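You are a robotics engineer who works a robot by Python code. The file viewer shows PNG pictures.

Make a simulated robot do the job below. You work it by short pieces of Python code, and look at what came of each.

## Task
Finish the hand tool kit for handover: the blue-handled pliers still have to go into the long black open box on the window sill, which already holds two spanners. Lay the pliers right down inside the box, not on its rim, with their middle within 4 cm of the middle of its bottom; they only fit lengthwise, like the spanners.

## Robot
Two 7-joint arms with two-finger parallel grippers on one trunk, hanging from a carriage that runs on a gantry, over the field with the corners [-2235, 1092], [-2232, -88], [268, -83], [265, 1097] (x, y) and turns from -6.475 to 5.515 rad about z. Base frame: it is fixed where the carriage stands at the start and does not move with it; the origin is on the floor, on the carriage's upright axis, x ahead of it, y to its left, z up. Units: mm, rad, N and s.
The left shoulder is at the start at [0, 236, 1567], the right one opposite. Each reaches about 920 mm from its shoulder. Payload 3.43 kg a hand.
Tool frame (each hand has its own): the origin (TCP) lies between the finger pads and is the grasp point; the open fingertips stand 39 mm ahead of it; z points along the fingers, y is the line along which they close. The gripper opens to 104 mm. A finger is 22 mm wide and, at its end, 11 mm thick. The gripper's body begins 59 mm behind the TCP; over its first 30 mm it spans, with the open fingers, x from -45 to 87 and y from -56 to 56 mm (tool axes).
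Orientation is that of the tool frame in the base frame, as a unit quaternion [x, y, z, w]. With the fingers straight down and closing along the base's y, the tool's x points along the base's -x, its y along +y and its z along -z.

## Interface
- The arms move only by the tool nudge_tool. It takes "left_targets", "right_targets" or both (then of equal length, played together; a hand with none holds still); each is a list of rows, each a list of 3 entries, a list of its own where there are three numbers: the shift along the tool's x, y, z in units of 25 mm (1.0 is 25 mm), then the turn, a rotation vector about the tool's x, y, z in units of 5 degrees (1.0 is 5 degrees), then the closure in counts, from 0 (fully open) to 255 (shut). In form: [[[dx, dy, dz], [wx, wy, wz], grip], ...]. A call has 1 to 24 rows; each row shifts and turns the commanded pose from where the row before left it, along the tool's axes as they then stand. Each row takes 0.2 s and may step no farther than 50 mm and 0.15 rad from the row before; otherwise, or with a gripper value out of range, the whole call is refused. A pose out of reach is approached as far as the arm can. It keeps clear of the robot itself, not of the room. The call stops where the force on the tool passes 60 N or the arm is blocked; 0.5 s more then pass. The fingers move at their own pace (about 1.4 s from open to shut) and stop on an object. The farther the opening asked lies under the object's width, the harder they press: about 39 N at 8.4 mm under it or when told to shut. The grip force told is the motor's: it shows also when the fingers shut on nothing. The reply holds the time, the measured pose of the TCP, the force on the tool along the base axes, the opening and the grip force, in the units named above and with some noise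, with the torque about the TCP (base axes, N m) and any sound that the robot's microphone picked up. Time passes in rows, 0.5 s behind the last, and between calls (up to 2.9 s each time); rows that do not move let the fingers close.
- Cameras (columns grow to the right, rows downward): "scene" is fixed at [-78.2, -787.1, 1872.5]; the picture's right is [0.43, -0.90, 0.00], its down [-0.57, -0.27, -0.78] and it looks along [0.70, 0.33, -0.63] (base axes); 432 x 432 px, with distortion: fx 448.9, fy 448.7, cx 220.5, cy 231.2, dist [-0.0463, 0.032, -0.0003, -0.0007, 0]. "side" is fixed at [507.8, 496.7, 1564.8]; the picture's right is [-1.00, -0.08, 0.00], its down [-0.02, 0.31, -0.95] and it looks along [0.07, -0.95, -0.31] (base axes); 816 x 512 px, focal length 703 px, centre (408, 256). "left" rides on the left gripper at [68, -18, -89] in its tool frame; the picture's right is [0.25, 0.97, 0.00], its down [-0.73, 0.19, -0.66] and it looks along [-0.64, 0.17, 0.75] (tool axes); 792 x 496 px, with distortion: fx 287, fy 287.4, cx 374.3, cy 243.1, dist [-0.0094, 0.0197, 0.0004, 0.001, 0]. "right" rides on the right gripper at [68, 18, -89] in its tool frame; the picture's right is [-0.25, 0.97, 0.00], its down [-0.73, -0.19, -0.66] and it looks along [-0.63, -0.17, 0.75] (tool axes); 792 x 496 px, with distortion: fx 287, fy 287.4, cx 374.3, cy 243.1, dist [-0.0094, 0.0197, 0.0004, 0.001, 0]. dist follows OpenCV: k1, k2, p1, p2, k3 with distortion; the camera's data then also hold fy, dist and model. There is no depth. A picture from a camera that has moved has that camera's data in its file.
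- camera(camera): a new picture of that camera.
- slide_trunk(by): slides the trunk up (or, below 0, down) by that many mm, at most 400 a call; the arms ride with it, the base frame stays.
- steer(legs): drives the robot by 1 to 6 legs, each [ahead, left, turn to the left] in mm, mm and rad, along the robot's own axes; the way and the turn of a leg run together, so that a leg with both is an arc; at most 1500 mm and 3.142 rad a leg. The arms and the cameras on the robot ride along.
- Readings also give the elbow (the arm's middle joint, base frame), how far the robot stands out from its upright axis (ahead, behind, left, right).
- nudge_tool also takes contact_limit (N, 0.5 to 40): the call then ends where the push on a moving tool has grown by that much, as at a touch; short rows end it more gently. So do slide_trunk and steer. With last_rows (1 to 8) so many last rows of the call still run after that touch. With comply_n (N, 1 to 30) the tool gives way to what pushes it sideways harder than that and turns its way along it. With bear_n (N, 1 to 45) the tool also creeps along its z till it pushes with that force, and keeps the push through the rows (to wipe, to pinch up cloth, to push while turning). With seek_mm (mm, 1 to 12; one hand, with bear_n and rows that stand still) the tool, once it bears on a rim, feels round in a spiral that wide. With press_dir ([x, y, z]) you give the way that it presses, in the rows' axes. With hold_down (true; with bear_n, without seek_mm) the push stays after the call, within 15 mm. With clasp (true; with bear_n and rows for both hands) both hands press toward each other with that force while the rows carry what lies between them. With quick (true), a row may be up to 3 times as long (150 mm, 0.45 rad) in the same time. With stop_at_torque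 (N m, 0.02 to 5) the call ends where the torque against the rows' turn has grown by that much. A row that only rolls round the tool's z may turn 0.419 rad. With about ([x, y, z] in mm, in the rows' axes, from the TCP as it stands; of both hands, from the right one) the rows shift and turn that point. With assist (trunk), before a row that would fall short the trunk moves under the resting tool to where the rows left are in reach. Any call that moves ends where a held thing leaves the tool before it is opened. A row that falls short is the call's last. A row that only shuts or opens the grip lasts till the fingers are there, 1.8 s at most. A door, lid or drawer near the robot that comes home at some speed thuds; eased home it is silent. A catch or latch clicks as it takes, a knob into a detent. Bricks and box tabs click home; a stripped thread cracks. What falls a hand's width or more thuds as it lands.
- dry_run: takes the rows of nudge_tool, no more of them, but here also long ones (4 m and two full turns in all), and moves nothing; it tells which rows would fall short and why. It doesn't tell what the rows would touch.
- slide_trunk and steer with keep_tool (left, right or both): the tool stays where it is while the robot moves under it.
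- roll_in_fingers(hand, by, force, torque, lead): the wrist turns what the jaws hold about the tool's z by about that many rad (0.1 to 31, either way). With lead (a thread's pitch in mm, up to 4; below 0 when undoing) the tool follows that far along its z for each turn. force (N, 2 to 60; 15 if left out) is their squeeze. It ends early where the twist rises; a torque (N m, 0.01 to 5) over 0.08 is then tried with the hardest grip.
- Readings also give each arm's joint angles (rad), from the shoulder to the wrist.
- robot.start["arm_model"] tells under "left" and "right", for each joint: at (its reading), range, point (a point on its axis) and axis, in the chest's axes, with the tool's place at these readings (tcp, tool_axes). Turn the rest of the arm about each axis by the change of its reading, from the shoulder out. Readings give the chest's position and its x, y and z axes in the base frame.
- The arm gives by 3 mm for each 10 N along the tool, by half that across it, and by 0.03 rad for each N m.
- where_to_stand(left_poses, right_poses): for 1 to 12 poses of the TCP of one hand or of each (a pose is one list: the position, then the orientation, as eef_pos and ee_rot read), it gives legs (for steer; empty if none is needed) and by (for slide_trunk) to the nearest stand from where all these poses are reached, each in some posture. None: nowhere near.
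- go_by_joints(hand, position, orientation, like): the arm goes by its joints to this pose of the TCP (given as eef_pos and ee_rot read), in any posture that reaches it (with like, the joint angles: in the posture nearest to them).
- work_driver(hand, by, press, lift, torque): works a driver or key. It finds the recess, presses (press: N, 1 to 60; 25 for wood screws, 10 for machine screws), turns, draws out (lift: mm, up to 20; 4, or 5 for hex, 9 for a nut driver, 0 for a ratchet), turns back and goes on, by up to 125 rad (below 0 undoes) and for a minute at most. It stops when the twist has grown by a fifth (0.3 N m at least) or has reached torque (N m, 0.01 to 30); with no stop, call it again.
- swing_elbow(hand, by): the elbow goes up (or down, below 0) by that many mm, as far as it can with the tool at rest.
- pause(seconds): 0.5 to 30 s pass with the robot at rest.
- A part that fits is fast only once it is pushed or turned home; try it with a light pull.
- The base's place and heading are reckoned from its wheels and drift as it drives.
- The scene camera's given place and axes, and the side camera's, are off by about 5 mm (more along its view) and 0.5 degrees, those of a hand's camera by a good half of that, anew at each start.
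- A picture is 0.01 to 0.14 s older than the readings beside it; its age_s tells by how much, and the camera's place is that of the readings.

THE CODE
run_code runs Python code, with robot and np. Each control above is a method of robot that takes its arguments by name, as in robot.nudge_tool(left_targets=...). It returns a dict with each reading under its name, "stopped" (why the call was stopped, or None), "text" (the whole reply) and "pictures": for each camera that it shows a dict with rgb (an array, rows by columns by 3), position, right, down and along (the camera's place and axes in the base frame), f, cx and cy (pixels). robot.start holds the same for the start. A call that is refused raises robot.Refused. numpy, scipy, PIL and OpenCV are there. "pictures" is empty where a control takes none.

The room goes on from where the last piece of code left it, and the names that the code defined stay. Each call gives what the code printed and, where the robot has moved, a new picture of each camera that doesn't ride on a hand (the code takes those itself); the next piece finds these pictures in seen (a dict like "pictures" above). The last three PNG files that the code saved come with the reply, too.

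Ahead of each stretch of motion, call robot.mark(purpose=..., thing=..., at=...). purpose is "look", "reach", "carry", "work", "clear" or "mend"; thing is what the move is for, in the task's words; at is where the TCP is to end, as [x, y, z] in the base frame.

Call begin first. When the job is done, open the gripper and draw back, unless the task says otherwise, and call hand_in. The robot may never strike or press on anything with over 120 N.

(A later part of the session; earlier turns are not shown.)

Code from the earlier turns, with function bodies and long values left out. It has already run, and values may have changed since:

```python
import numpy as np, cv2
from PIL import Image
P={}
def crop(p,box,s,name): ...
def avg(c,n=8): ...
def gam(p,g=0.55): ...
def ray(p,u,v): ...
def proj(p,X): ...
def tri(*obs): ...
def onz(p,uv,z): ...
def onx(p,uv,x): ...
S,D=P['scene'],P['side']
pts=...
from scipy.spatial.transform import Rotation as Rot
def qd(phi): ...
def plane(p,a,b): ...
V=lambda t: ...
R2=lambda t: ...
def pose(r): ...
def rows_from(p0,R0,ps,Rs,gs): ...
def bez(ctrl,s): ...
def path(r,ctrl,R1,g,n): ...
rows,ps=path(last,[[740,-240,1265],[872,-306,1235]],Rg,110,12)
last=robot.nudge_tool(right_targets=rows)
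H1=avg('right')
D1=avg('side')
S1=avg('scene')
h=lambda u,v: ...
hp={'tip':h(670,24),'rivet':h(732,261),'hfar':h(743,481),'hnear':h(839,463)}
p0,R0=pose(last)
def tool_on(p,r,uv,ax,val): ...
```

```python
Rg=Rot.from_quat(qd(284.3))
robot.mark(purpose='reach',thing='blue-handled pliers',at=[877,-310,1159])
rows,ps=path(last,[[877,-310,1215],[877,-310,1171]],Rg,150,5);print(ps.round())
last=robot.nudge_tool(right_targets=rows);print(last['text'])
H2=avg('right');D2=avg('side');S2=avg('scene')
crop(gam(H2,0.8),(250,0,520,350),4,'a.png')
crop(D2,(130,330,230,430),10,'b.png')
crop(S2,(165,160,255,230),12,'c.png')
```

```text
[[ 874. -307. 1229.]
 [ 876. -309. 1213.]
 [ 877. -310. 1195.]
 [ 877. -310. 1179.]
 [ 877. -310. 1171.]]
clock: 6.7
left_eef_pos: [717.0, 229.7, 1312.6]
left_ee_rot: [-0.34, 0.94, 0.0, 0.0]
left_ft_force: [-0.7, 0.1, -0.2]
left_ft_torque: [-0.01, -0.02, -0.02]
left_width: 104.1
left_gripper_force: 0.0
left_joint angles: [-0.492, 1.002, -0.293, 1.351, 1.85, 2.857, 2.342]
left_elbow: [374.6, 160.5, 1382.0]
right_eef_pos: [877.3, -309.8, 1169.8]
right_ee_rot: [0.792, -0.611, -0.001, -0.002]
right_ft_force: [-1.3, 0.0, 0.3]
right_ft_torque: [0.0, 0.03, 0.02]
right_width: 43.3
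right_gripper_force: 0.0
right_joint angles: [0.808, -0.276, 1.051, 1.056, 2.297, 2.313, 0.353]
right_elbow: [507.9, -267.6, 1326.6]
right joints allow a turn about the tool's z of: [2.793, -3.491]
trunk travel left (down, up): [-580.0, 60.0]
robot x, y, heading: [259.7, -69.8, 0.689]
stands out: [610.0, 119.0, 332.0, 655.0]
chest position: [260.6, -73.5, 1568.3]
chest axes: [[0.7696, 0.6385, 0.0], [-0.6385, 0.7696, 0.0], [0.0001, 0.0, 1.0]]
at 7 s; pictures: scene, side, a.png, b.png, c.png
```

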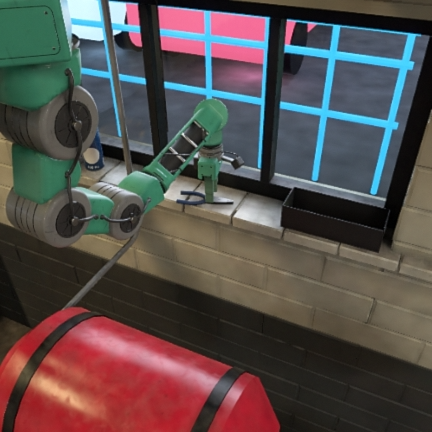

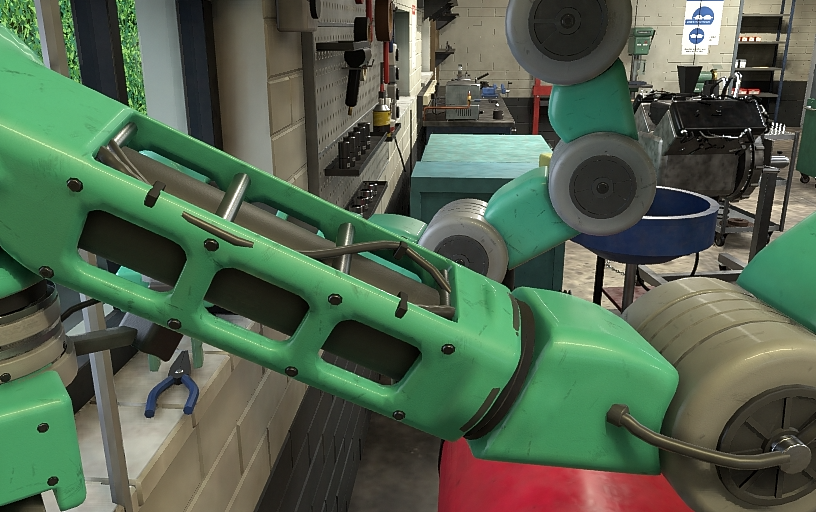

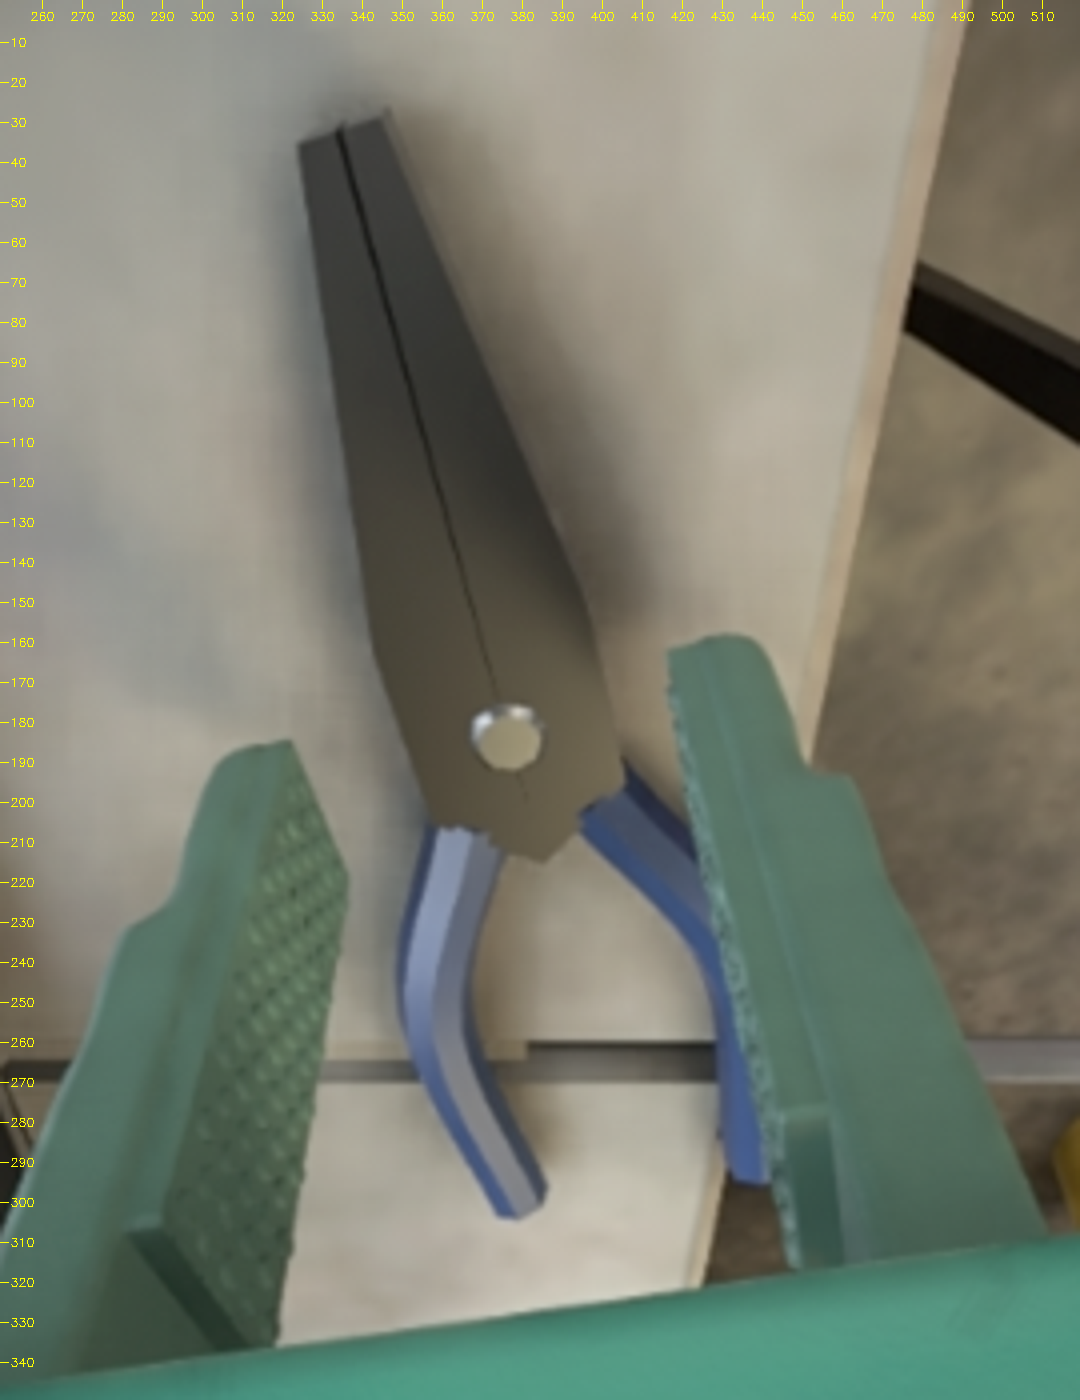

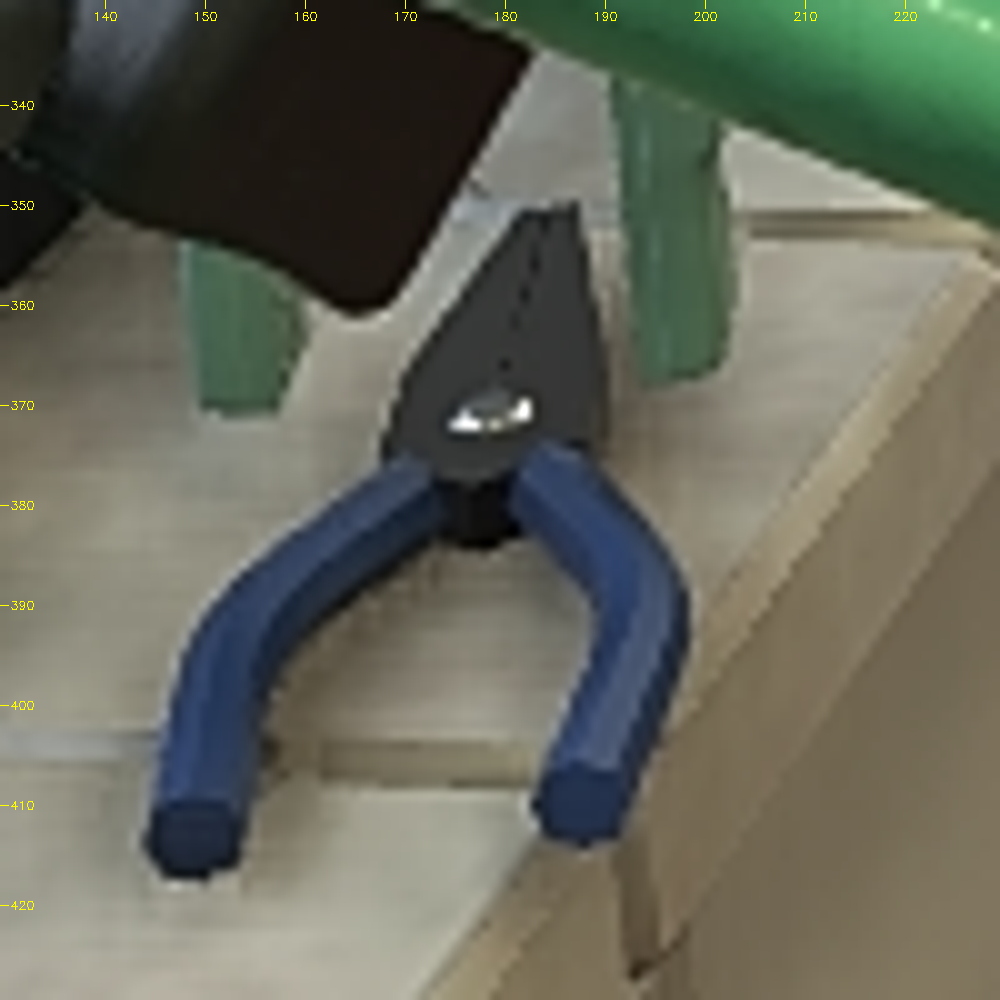

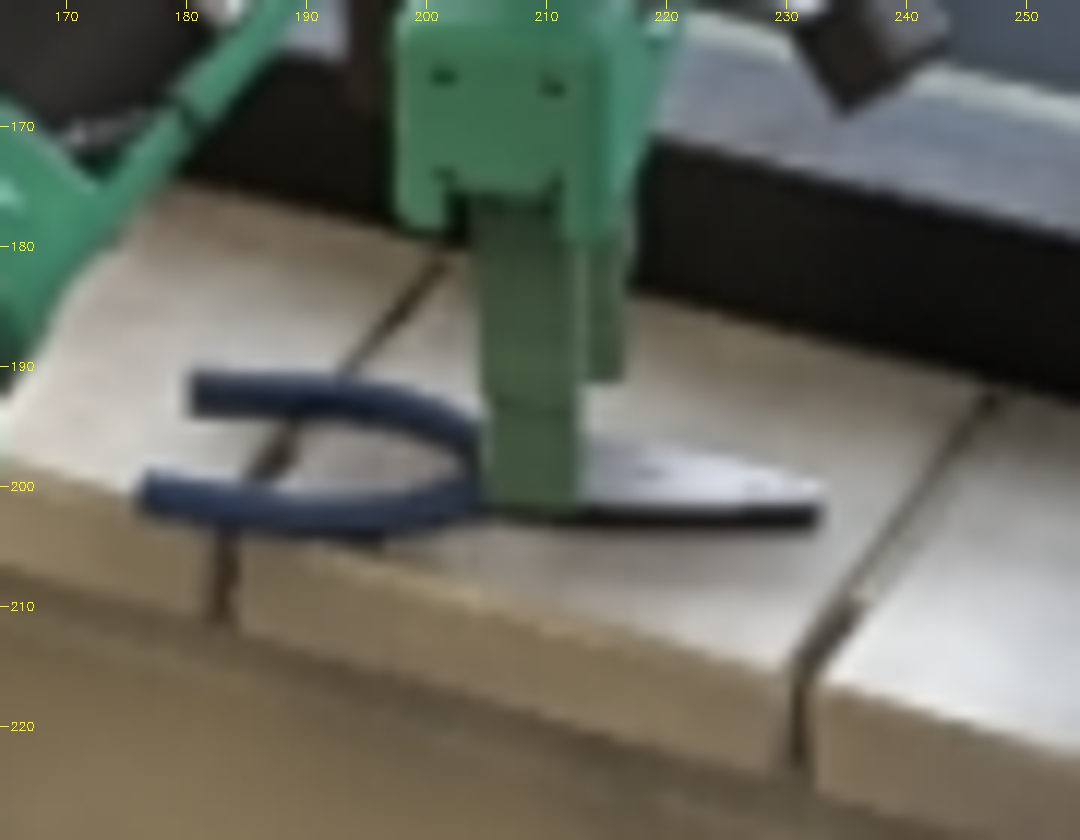

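```python
p0,R0=pose(last)
c=lambda u,v:(250+(u+.5)/4-.5,(v+.5)/4-.5)
hp2={'tip':c(339,128),'rivet':c(509,741),'hfar':c(524,1210)}
for k in hp2:
    X,e=tri((H1,hp[k]),(H2,hp2[k]));print(k,X,e,R0.inv().apply(X-p0).round(1))
    X,e=tri((D,pts[k][1]),(H2,hp2[k]));print(k,'D',X,e,R0.inv().apply(X-p0).round(1))
print('43',[tool_on(H2,last,c(*uv),0,x) for uv,x in [((291,740),11),((349,877),-11),((667,651),11),((160,1216),11),((783,1113),11)]])
for uv in [(372,645),(588,598),(428,825),(625,765)]:
    X=onz(H2,c(*uv),1133);print(X,R0.inv().apply(X-p0).round(1))
print('side',tool_on(D2,last,(157.3,370.7),0,-11),tool_on(D2,last,(193.5,368.2),0,-11))
print('side pliers', tool_on(D2,last,(178.5,370.3),0,0),tool_on(D2,last,(177,377.5),0,-17),tool_on(D2,last,(177.5,384.3),0,-17))
```

```text
tip [ 892.8 -369.5 1127.1] [0.1, 0.1] [61.9  0.2 42.5]
tip D [ 891.1 -370.6 1134.6] [1.1, 1.1] [62.5  2.2 34.9]
rivet [ 877.  -308.6 1132.4] [0.1, 0.1] [-1.1  0.1 37.4]
rivet D [ 875.7 -310.6 1134.9] [1.2, 1.2] [ 0.5  1.8 34.9]
hfar [ 873.8 -209.4 1128.6] [0.3, 0.3] [-97.8 -22.   41.6]
hfar D [ 872.6 -211.4 1129.6] [1.0, 1.0] [-96.2 -20.3  40.6]
43 [array([ 11. , -22.4,  27.2]), array([-11. , -23.5,  30.3]), array([11. , 20.8, 26.8]), array([ 11. , -22.5, -39.3]), array([ 11. ,  20.9, -39.5])]
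[ 892.8 -321.6 1133. ] [ 15.5 -11.9  36.8]
[ 868.  -327.2 1133. ] [14.6 13.5 36.7]
[ 887.3 -296.6 1133. ] [-10.1 -13.   36.9]
[ 862.3 -305.6 1133. ] [-7.7 13.5 36.8]
side [-11.  -21.2  27.7] [-11.   24.   28.2]
side pliers [-0.   3.2 34.9] [-17.    3.2  36.7] [-17.    2.9  46.4]
at 7 s; pictures: none, as the robot has not moved
```

```python
robot.mark(purpose='reach',thing='blue-handled pliers',at=[876.6,-312.2,1153.3])
last=robot.nudge_tool(right_targets=[[[1.1/25,0.6/25,4.5/25],[0,0,0],168],[[1.1/25,0.6/25,4.5/25],[0,0,0],168],[[0,0,4.5/25],[0,0,0],168],[[0,0,3/25],[0,0,0],168]],contact_limit=6)
def show(r): print(r['stopped'],{k:r[k] for k in ['clock','right_eef_pos','right_ee_rot','right_ft_force','right_ft_torque','right_width','right_gripper_force']}, [l for l in r['text'].split('\n') if 'sound' in l or 'heard' in l])
show(last)
if last['stopped'] is None:
    last=robot.nudge_tool(right_targets=[[[0,0,0],[0,0,0],255]]);print(last['text'])
H3=avg('right');D3=avg('side')
crop(gam(H3,0.8),(250,0,520,350),4,'a.png')
crop(D3,(130,330,230,430),10,'b.png')
```

```text
None {'clock': 7.9, 'right_eef_pos': [876.4, -312.1, 1152.4], 'right_ee_rot': [0.791, -0.611, -0.001, -0.002], 'right_ft_force': [0.4, 0.6, 0.1], 'right_ft_torque': [0.03, 0.01, 0.0], 'right_width': 35.3, 'right_gripper_force': 0.0} []
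clock: 8.8
left_eef_pos: [717.1, 229.7, 1312.6]
left_ee_rot: [-0.34, 0.94, 0.0, 0.0]
left_ft_force: [0.1, -0.6, -0.8]
left_mean force: [-0.2, 0.35, -0.18]
left_ft_torque: [0.01, -0.01, 0.03]
left_width: 104.1
left_gripper_force: 0.1
left_joint angles: [-0.492, 1.002, -0.293, 1.351, 1.85, 2.857, 2.34]
left_elbow: [374.6, 160.5, 1382.0]
right_eef_pos: [876.4, -312.2, 1152.3]
right_ee_rot: [0.792, -0.611, -0.001, -0.002]
right_ft_force: [-0.7, -0.7, 0.0]
right_mean force: [0.02, -0.14, -0.01]
right_ft_torque: [-0.02, -0.02, 0.0]
right_width: 25.9
right_gripper_force: 38.8
right_joint angles: [0.813, -0.267, 1.009, 1.058, 2.332, 2.258, 0.382]
right_elbow: [504.7, -265.4, 1319.8]
right joints allow a turn about the tool's z of: [2.793, -3.491]
trunk travel left (down, up): [-580.0, 60.0]
robot x, y, heading: [259.7, -69.9, 0.689]
stands out: [610.0, 118.0, 332.0, 657.0]
chest position: [260.6, -73.6, 1568.3]
chest axes: [[0.7696, 0.6385, 0.0], [-0.6385, 0.7696, 0.0], [0.0, 0.0, 1.0]]
at 9 s; pictures: scene, side, a.png, b.png
```

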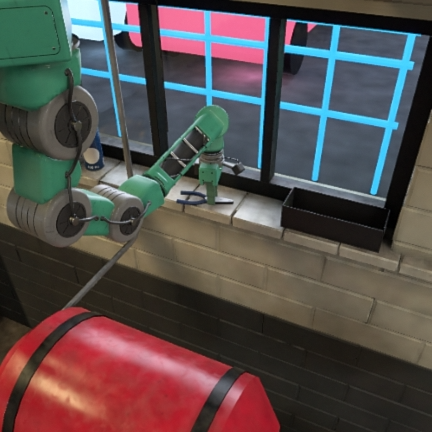

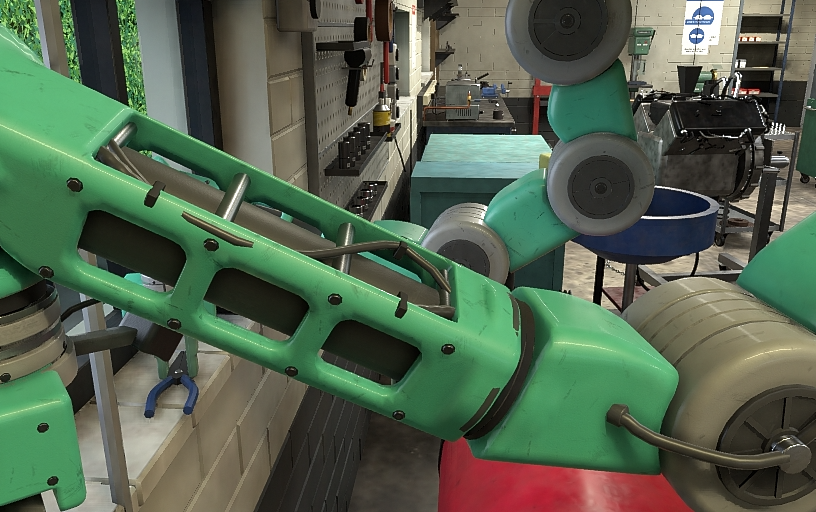

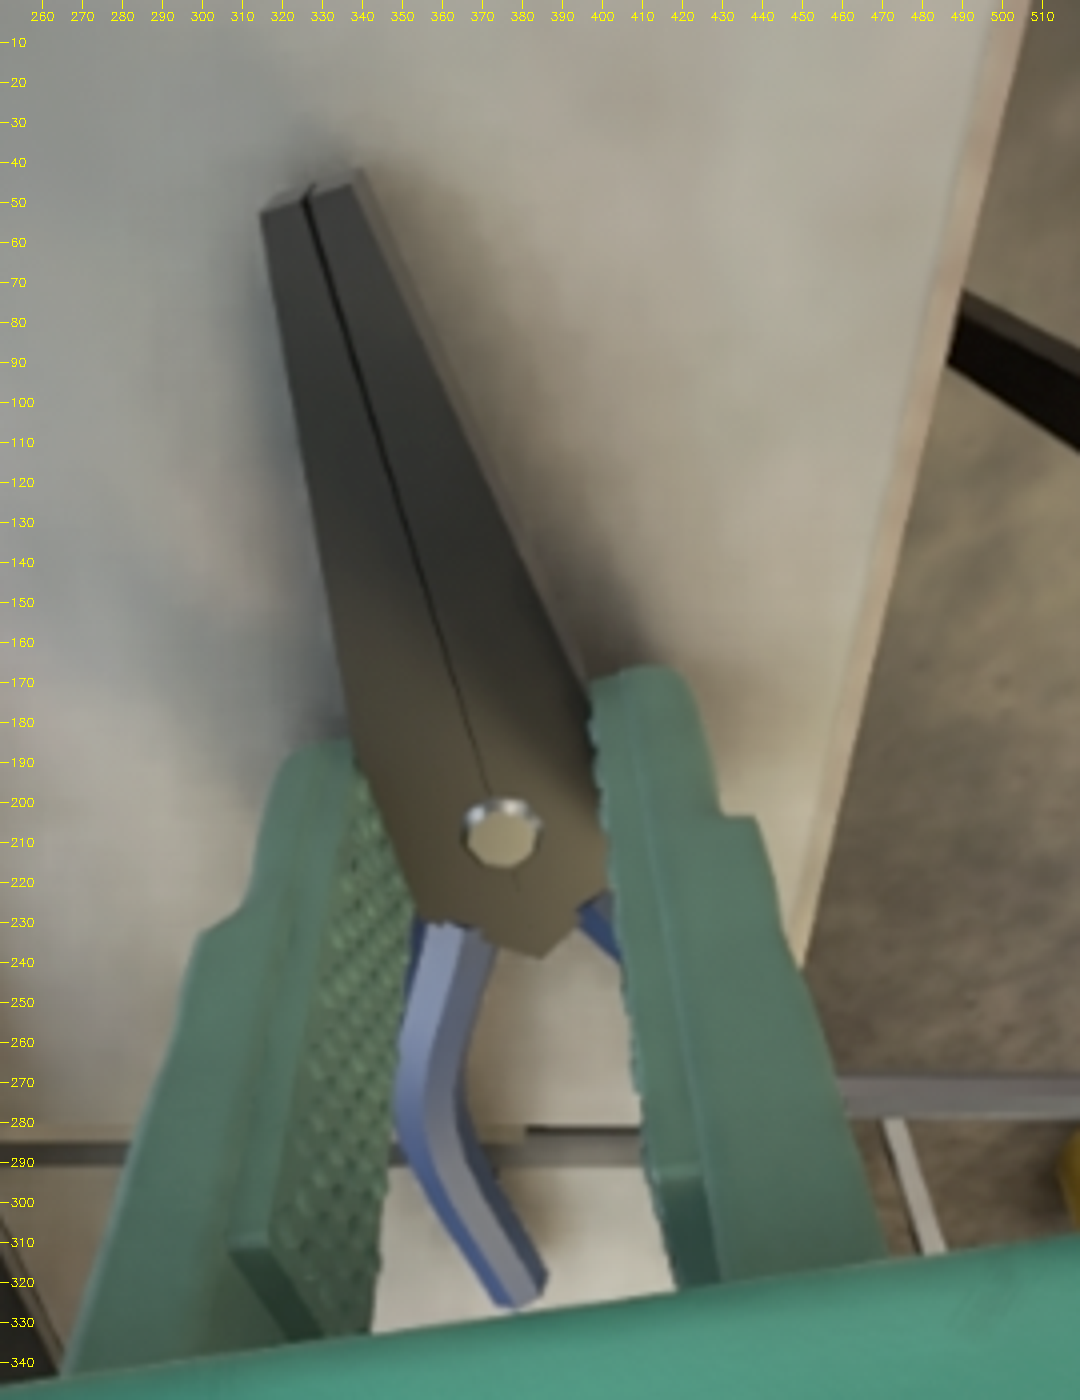

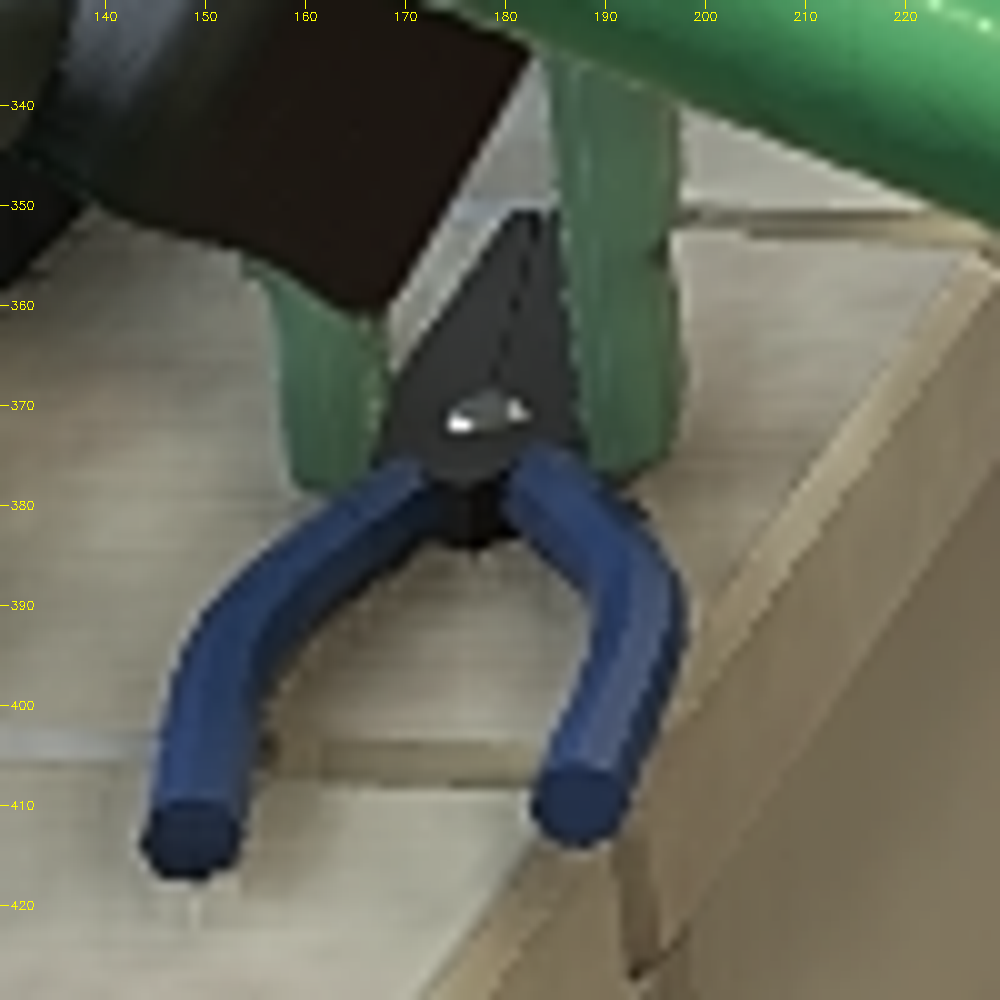

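```python
Rb=Rot.from_quat(qd(270.2))
rows,ps=path(last,[[874,-312,1300],[862,-380,1275],[880,-600,1275],[899,-676,1252]],Rb,255,18);print(ps.round())
dr=robot.dry_run(right_targets=rows)['text'];print(dr)
if 'every row is in reach' in dr:
    robot.mark(purpose='carry',thing='blue-handled pliers',at=[899,-676,1252])
    last=robot.nudge_tool(right_targets=rows);print(last['text'])
    H4=avg('right');S4=avg('scene')
    Image.fromarray(gam(H4,0.6)['rgb']).resize((1584,992),Image.LANCZOS).save('a.png')
    crop(gam(S4,0.7),(265,120,405,270),8,'b.png')
```

```text
[[ 876. -312. 1161.]
 [ 876. -313. 1175.]
 [ 875. -315. 1193.]
 [ 874. -320. 1215.]
 [ 873. -333. 1238.]
 [ 872. -357. 1257.]
 [ 872. -388. 1267.]
 [ 872. -422. 1271.]
 [ 874. -457. 1273.]
 [ 876. -492. 1272.]
 [ 878. -526. 1271.]
 [ 881. -558. 1269.]
 [ 885. -588. 1266.]
 [ 888. -614. 1263.]
 [ 891. -637. 1260.]
 [ 894. -655. 1257.]
 [ 897. -668. 1254.]
 [ 899. -676. 1252.]]
every row is in reach
clock: 12.9
left_eef_pos: [716.9, 229.9, 1312.6]
left_ee_rot: [-0.34, 0.94, 0.0, 0.0]
left_ft_force: [0.0, 0.0, -0.6]
left_ft_torque: [-0.01, -0.02, 0.02]
left_width: 104.1
left_gripper_force: 0.0
left_joint angles: [-0.492, 1.0, -0.286, 1.349, 1.841, 2.868, 2.332]
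left_elbow: [374.6, 161.1, 1382.1]
right_eef_pos: [897.5, -675.2, 1253.2]
right_ee_rot: [0.708, -0.706, 0.002, -0.003]
right_ft_force: [0.4, 0.5, -2.9]
right_ft_torque: [-0.05, 0.01, 0.01]
right_width: 25.9
right_gripper_force: 38.9
right_joint angles: [1.403, 0.651, 0.658, 0.452, 2.375, 2.189, 0.087]
right_elbow: [612.3, -430.8, 1428.7]
right joints allow a turn about the tool's z of: [2.967, -3.142]
trunk travel left (down, up): [-580.0, 60.0]
robot x, y, heading: [259.7, -69.8, 0.689]
stands out: [610.0, 98.0, 332.0, 932.0]
chest position: [260.3, -74.0, 1566.6]
chest axes: [[0.7696, 0.6385, 0.0], [-0.6385, 0.7696, 0.0003], [0.0002, -0.0002, 1.0]]
at 13 s; pictures: scene, side, a.png, b.png
```

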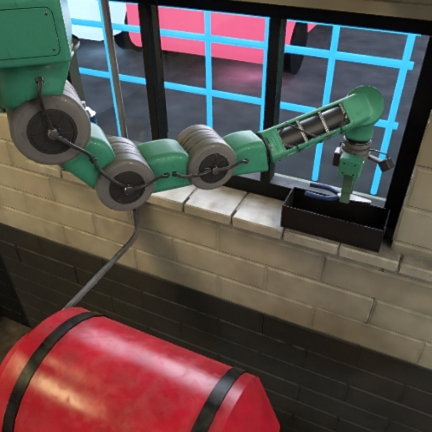

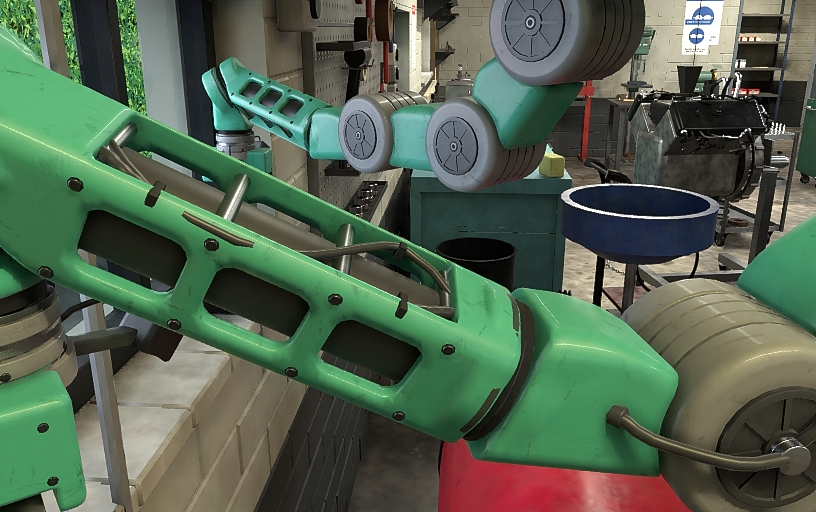

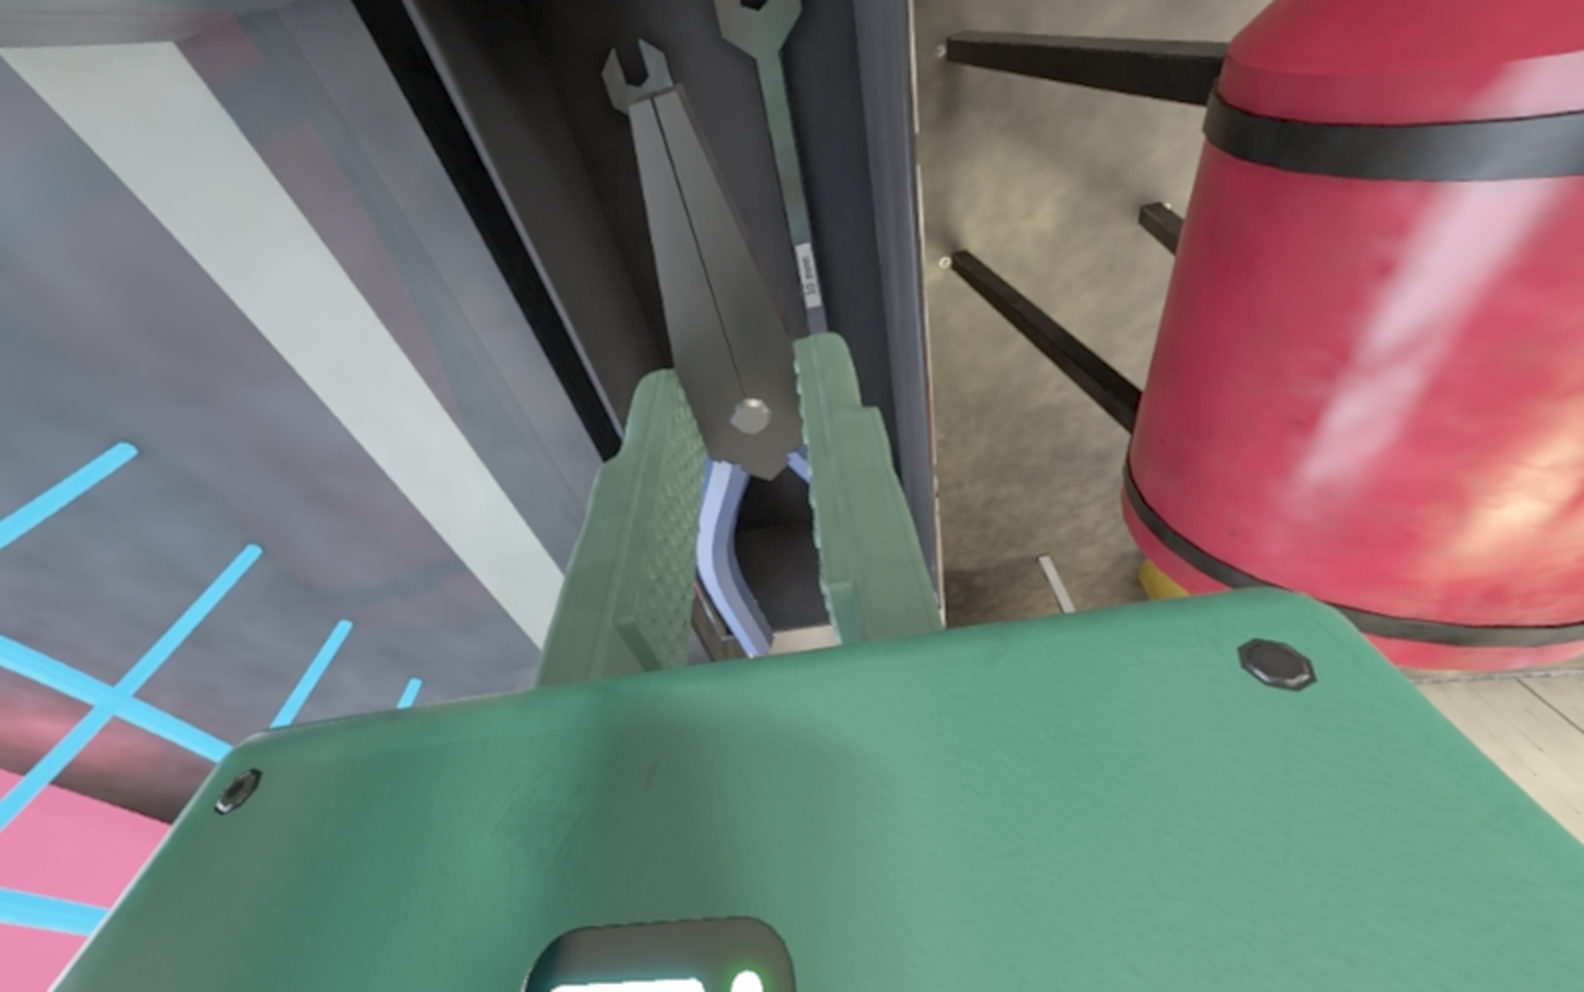

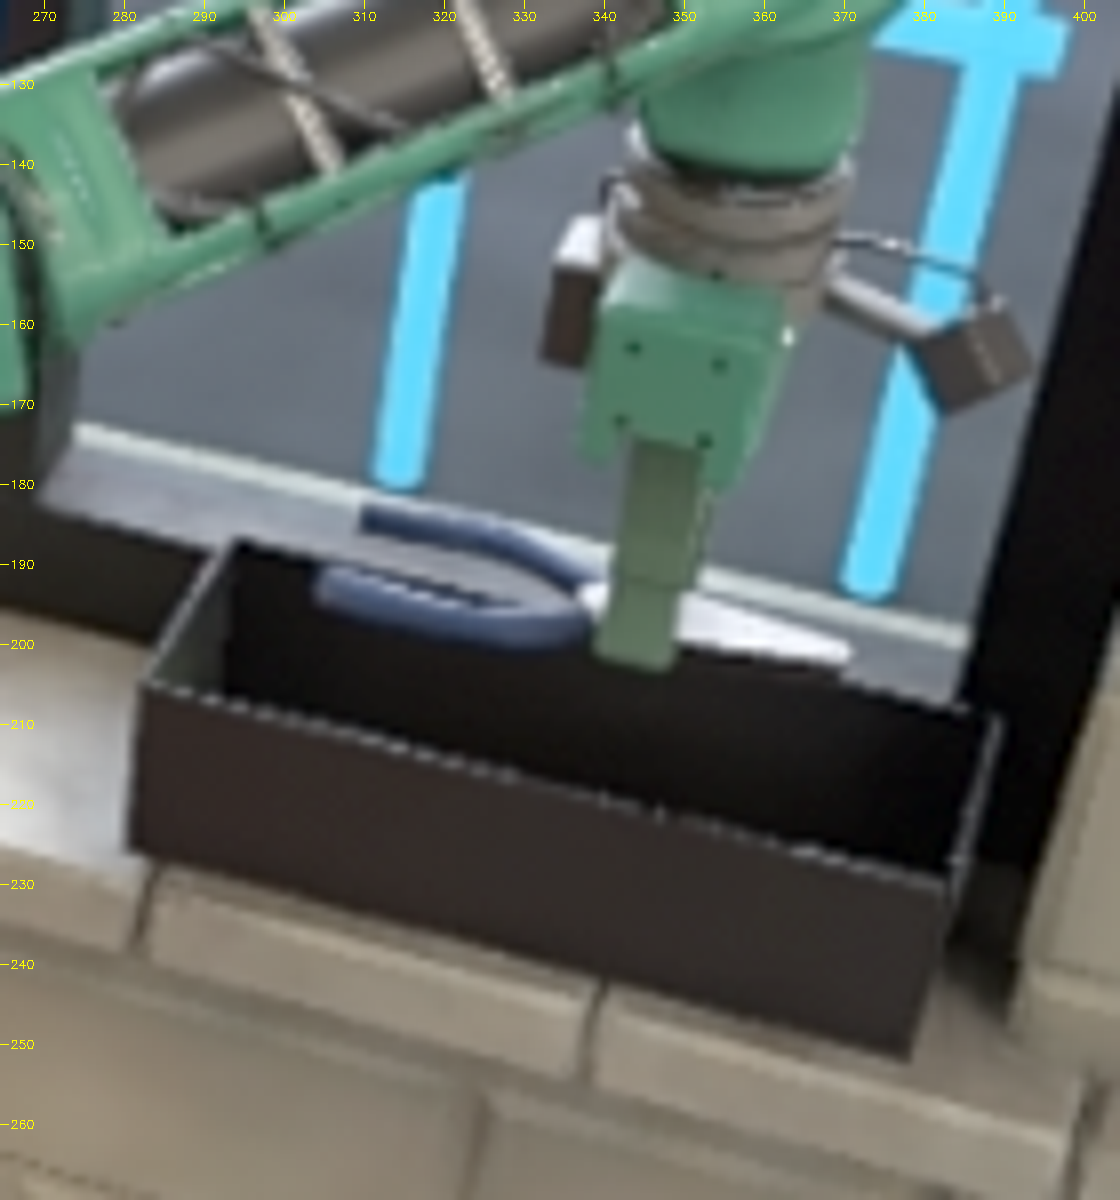

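```python
for k,uv,z in [('far rim',(408,0),1192),('far rim',(618,432),1192),('near rim',(904,0),1192),('near rim',(935,540),1192),('end rim',(800,629),1192),('end floor',(775,524),1127),('near floor',(853,10),1127),('near floor',(892,400),1127),
 ('sp1 head',(636,85),1131),('sp1 l',(602,75),1131),('sp1 r',(668,60),1131),('sp2 head',(757,10),1131),('sp2 l',(720,30),1131),('sp2 r',(801,10),1131),('sp2 neck',(769,65),1131),('sp2',(817,330),1131)]:
    print(k,onz(H4,h(*uv),z))
def ortho(p,z,name,g=0.5,s=4):
    xs=np.arange(960,835,-1/s);ys=np.arange(-800,-515,1/s);X,Y=np.meshgrid(xs,ys)
    uv=proj(p,np.stack([X.ravel(),Y.ravel(),np.full(X.size,z)],1)).astype(np.float32).reshape(*X.shape,2)
    a=cv2.remap(gam(p,g)['rgb'],uv[...,0],uv[...,1],cv2.INTER_CUBIC)
    for x in range(840,960,20): cv2.putText(a,str(x),(int((960-x)*s)-12,20),0,0.4,(255,255,0),1);cv2.line(a,(int((960-x)*s),0),(int((960-x)*s),8),(255,255,0))
    for y in range(-780,-515,20): cv2.putText(a,str(y),(10,int((y+800)*s)+4),0,0.4,(255,255,0),1);cv2.line(a,(0,int((y+800)*s)),(8,int((y+800)*s)),(255,255,0))
    Image.fromarray(a).save(name)
ortho(H4,1130,'a.png')
```

```text
far rim [ 947.6 -758.5 1192. ]
far rim [ 948.7 -650.3 1192. ]
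near rim [ 851.7 -734.3 1192. ]
near rim [ 852.3 -574.6 1192. ]
end rim [ 912.5 -531.2 1192. ]
end floor [ 921.3 -534.2 1127. ]
near floor [ 853.8 -731.6 1127. ]
near floor [ 854.6 -596.2 1127. ]
sp1 head [ 920.3 -731.1 1131. ]
sp1 l [ 929.3 -735.9 1131. ]
sp1 r [ 908.8 -734.4 1131. ]
sp2 head [ 880.5 -738.7 1131. ]
sp2 l [ 891.9 -737.2 1131. ]
sp2 r [ 868.5 -735.6 1131. ]
sp2 neck [ 880.  -725.8 1131. ]
sp2 [ 880.8 -638.9 1131. ]
at 13 s; pictures: a.png
```

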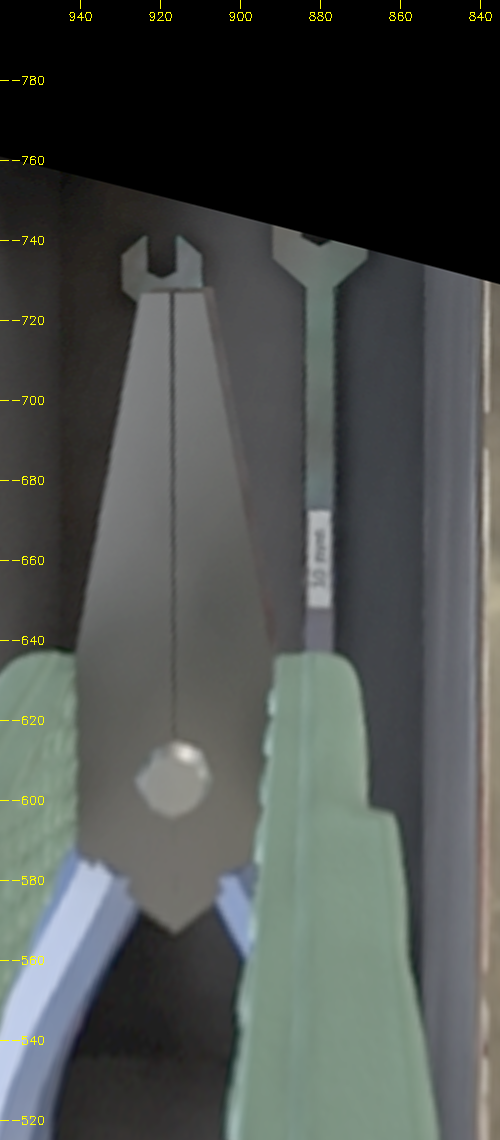

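```python
robot.mark(purpose='carry',thing='blue-handled pliers',at=[900,-679,1159])
rows,ps=path(last,[[900,-679,1235],[900,-679,1172]],Rot.from_quat(qd(269.9)),255,6);print(ps.round())
last=robot.nudge_tool(right_targets=rows);show(last)
if last['stopped'] is None and abs(last['right_ft_force'][2]+2.3)<3:
    p0,R0=pose(last)
    tgt=np.array([900,-679,1153.]);n=8
    rows=rows_from(p0,R0,[p0+(tgt-p0)*np.array([min(1,i/3),min(1,i/3),i/n]) for i in range(1,n+1)],[R0]*n,[255]*n)
    last=robot.nudge_tool(right_targets=rows,contact_limit=3);print(last['text'])
H5=avg('right')
Image.fromarray(gam(H5,0.6)['rgb']).resize((1584,992),Image.LANCZOS).save('a.png')
```

```text
[[ 898. -676. 1246.]
 [ 899. -678. 1231.]
 [ 900. -678. 1213.]
 [ 900. -679. 1194.]
 [ 900. -679. 1179.]
 [ 900. -679. 1172.]]
None {'clock': 14.6, 'right_eef_pos': [900.2, -679.7, 1173.2], 'right_ee_rot': [-0.705, 0.709, -0.003, -0.001], 'right_ft_force': [-0.6, -0.5, -1.9], 'right_ft_torque': [-0.06, 0.02, -0.01], 'right_width': 25.9, 'right_gripper_force': 38.6} []
clock: 16.4
left_eef_pos: [717.0, 229.8, 1312.6]
left_ee_rot: [-0.34, 0.94, 0.0, 0.0]
left_ft_force: [0.6, 0.0, -0.3]
left_ft_torque: [0.02, -0.01, -0.01]
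left_width: 104.1
left_gripper_force: 0.0
left_joint angles: [-0.492, 1.0, -0.286, 1.347, 1.84, 2.868, 2.332]
left_elbow: [374.6, 161.1, 1382.1]
right_eef_pos: [900.2, -678.6, 1161.8]
right_ee_rot: [-0.705, 0.709, -0.002, 0.0]
right_ft_force: [0.1, 1.0, -1.5]
right_ft_torque: [0.0, 0.02, 0.01]
right_width: 25.9
right_gripper_force: 38.8
right_joint angles: [1.405, 0.719, 0.412, 0.449, 2.52, 1.92, 0.243]
right_elbow: [613.4, -432.3, 1410.7]
right joints allow a turn about the tool's z of: [2.793, -3.316]
trunk travel left (down, up): [-580.0, 60.0]
robot x, y, heading: [259.7, -69.8, 0.689]
stands out: [610.0, 98.0, 332.0, 936.0]
chest position: [260.4, -74.1, 1566.6]
chest axes: [[0.7696, 0.6385, 0.0], [-0.6385, 0.7696, 0.0001], [0.0001, -0.0001, 1.0]]
stopped in row 6 (right hand): the force on the tool changed by as much as was asked; the commanded pose now lies on the row's line, as far along as the tool got
at 16 s; pictures: scene, side, a.png
```

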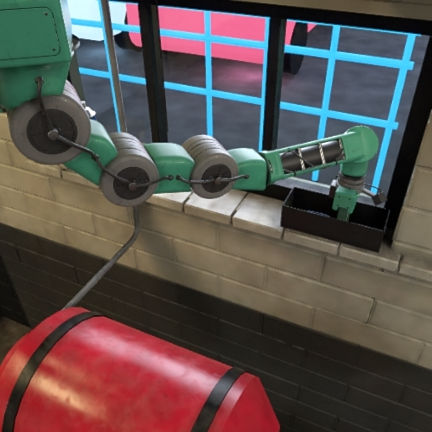

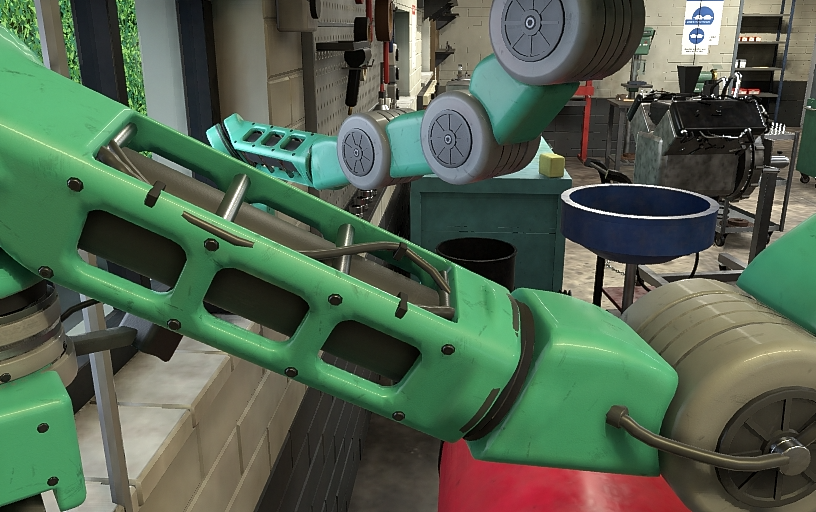

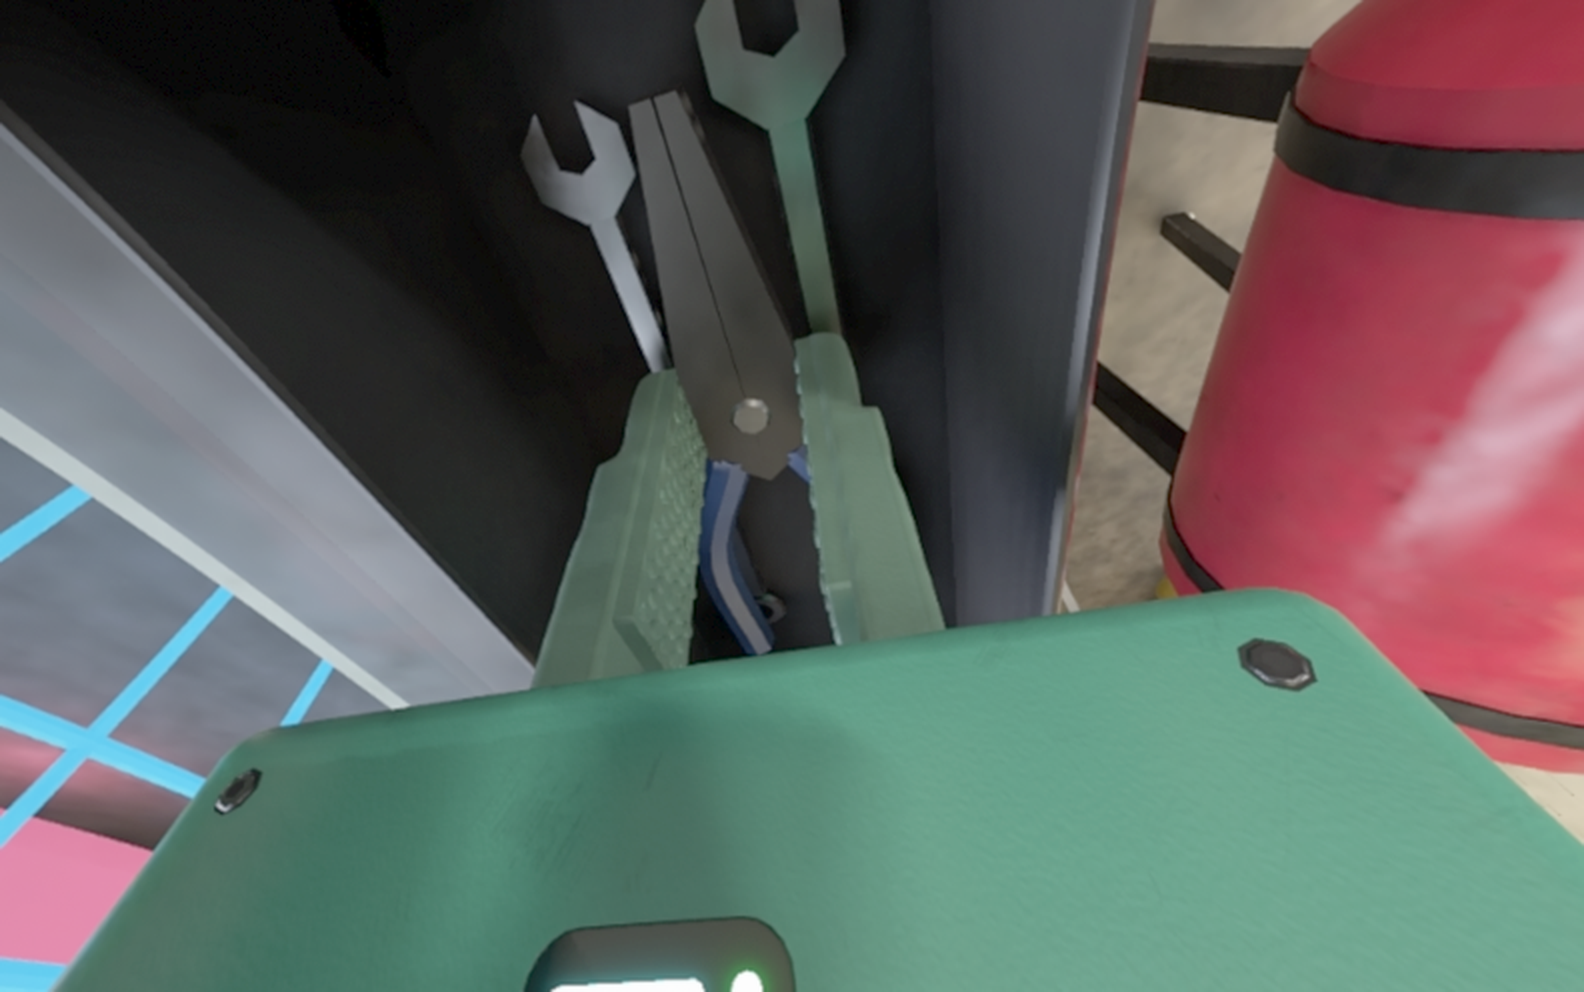

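```python
robot.mark(purpose='clear',thing='blue-handled pliers',at=[898,-678,1255])
rows,ps=path(last,[[900.2,-678.6,1230],[898,-678,1255]],pose(last)[1],152,6)
rows=[[[0,0,0],[0,0,0],152]]+rows
last=robot.nudge_tool(right_targets=rows);print(last['text'])
H6=avg('right')
Image.fromarray(gam(H6,0.6)['rgb']).resize((1584,992),Image.LANCZOS).save('a.png')
ortho(H6,1139,'b.png')
```

```text
clock: 19.0
left_eef_pos: [717.0, 229.7, 1312.6]
left_ee_rot: [-0.34, 0.94, 0.0, 0.0]
left_ft_force: [-0.2, 0.2, -0.3]
left_ft_torque: [0.0, -0.01, -0.02]
left_width: 104.1
left_gripper_force: 0.1
left_joint angles: [-0.492, 1.0, -0.286, 1.347, 1.84, 2.868, 2.332]
left_elbow: [374.6, 161.1, 1382.1]
right_eef_pos: [897.2, -679.6, 1252.6]
right_ee_rot: [-0.705, 0.709, 0.001, -0.004]
right_ft_force: [-0.5, -0.4, 0.1]
right_ft_torque: [0.01, -0.02, 0.0]
right_width: 42.4
right_gripper_force: 0.0
right_joint angles: [1.405, 0.675, 0.623, 0.463, 2.358, 2.197, 0.086]
right_elbow: [610.6, -430.4, 1432.8]
right joints allow a turn about the tool's z of: [2.967, -3.142]
trunk travel left (down, up): [-580.0, 60.0]
robot x, y, heading: [259.7, -69.9, 0.689]
stands out: [610.0, 98.0, 332.0, 934.0]
chest position: [260.4, -74.1, 1566.6]
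chest axes: [[0.7696, 0.6385, 0.0], [-0.6385, 0.7696, 0.0], [0.0, 0.0, 1.0]]
at 19 s; pictures: scene, side, a.png, b.png
```

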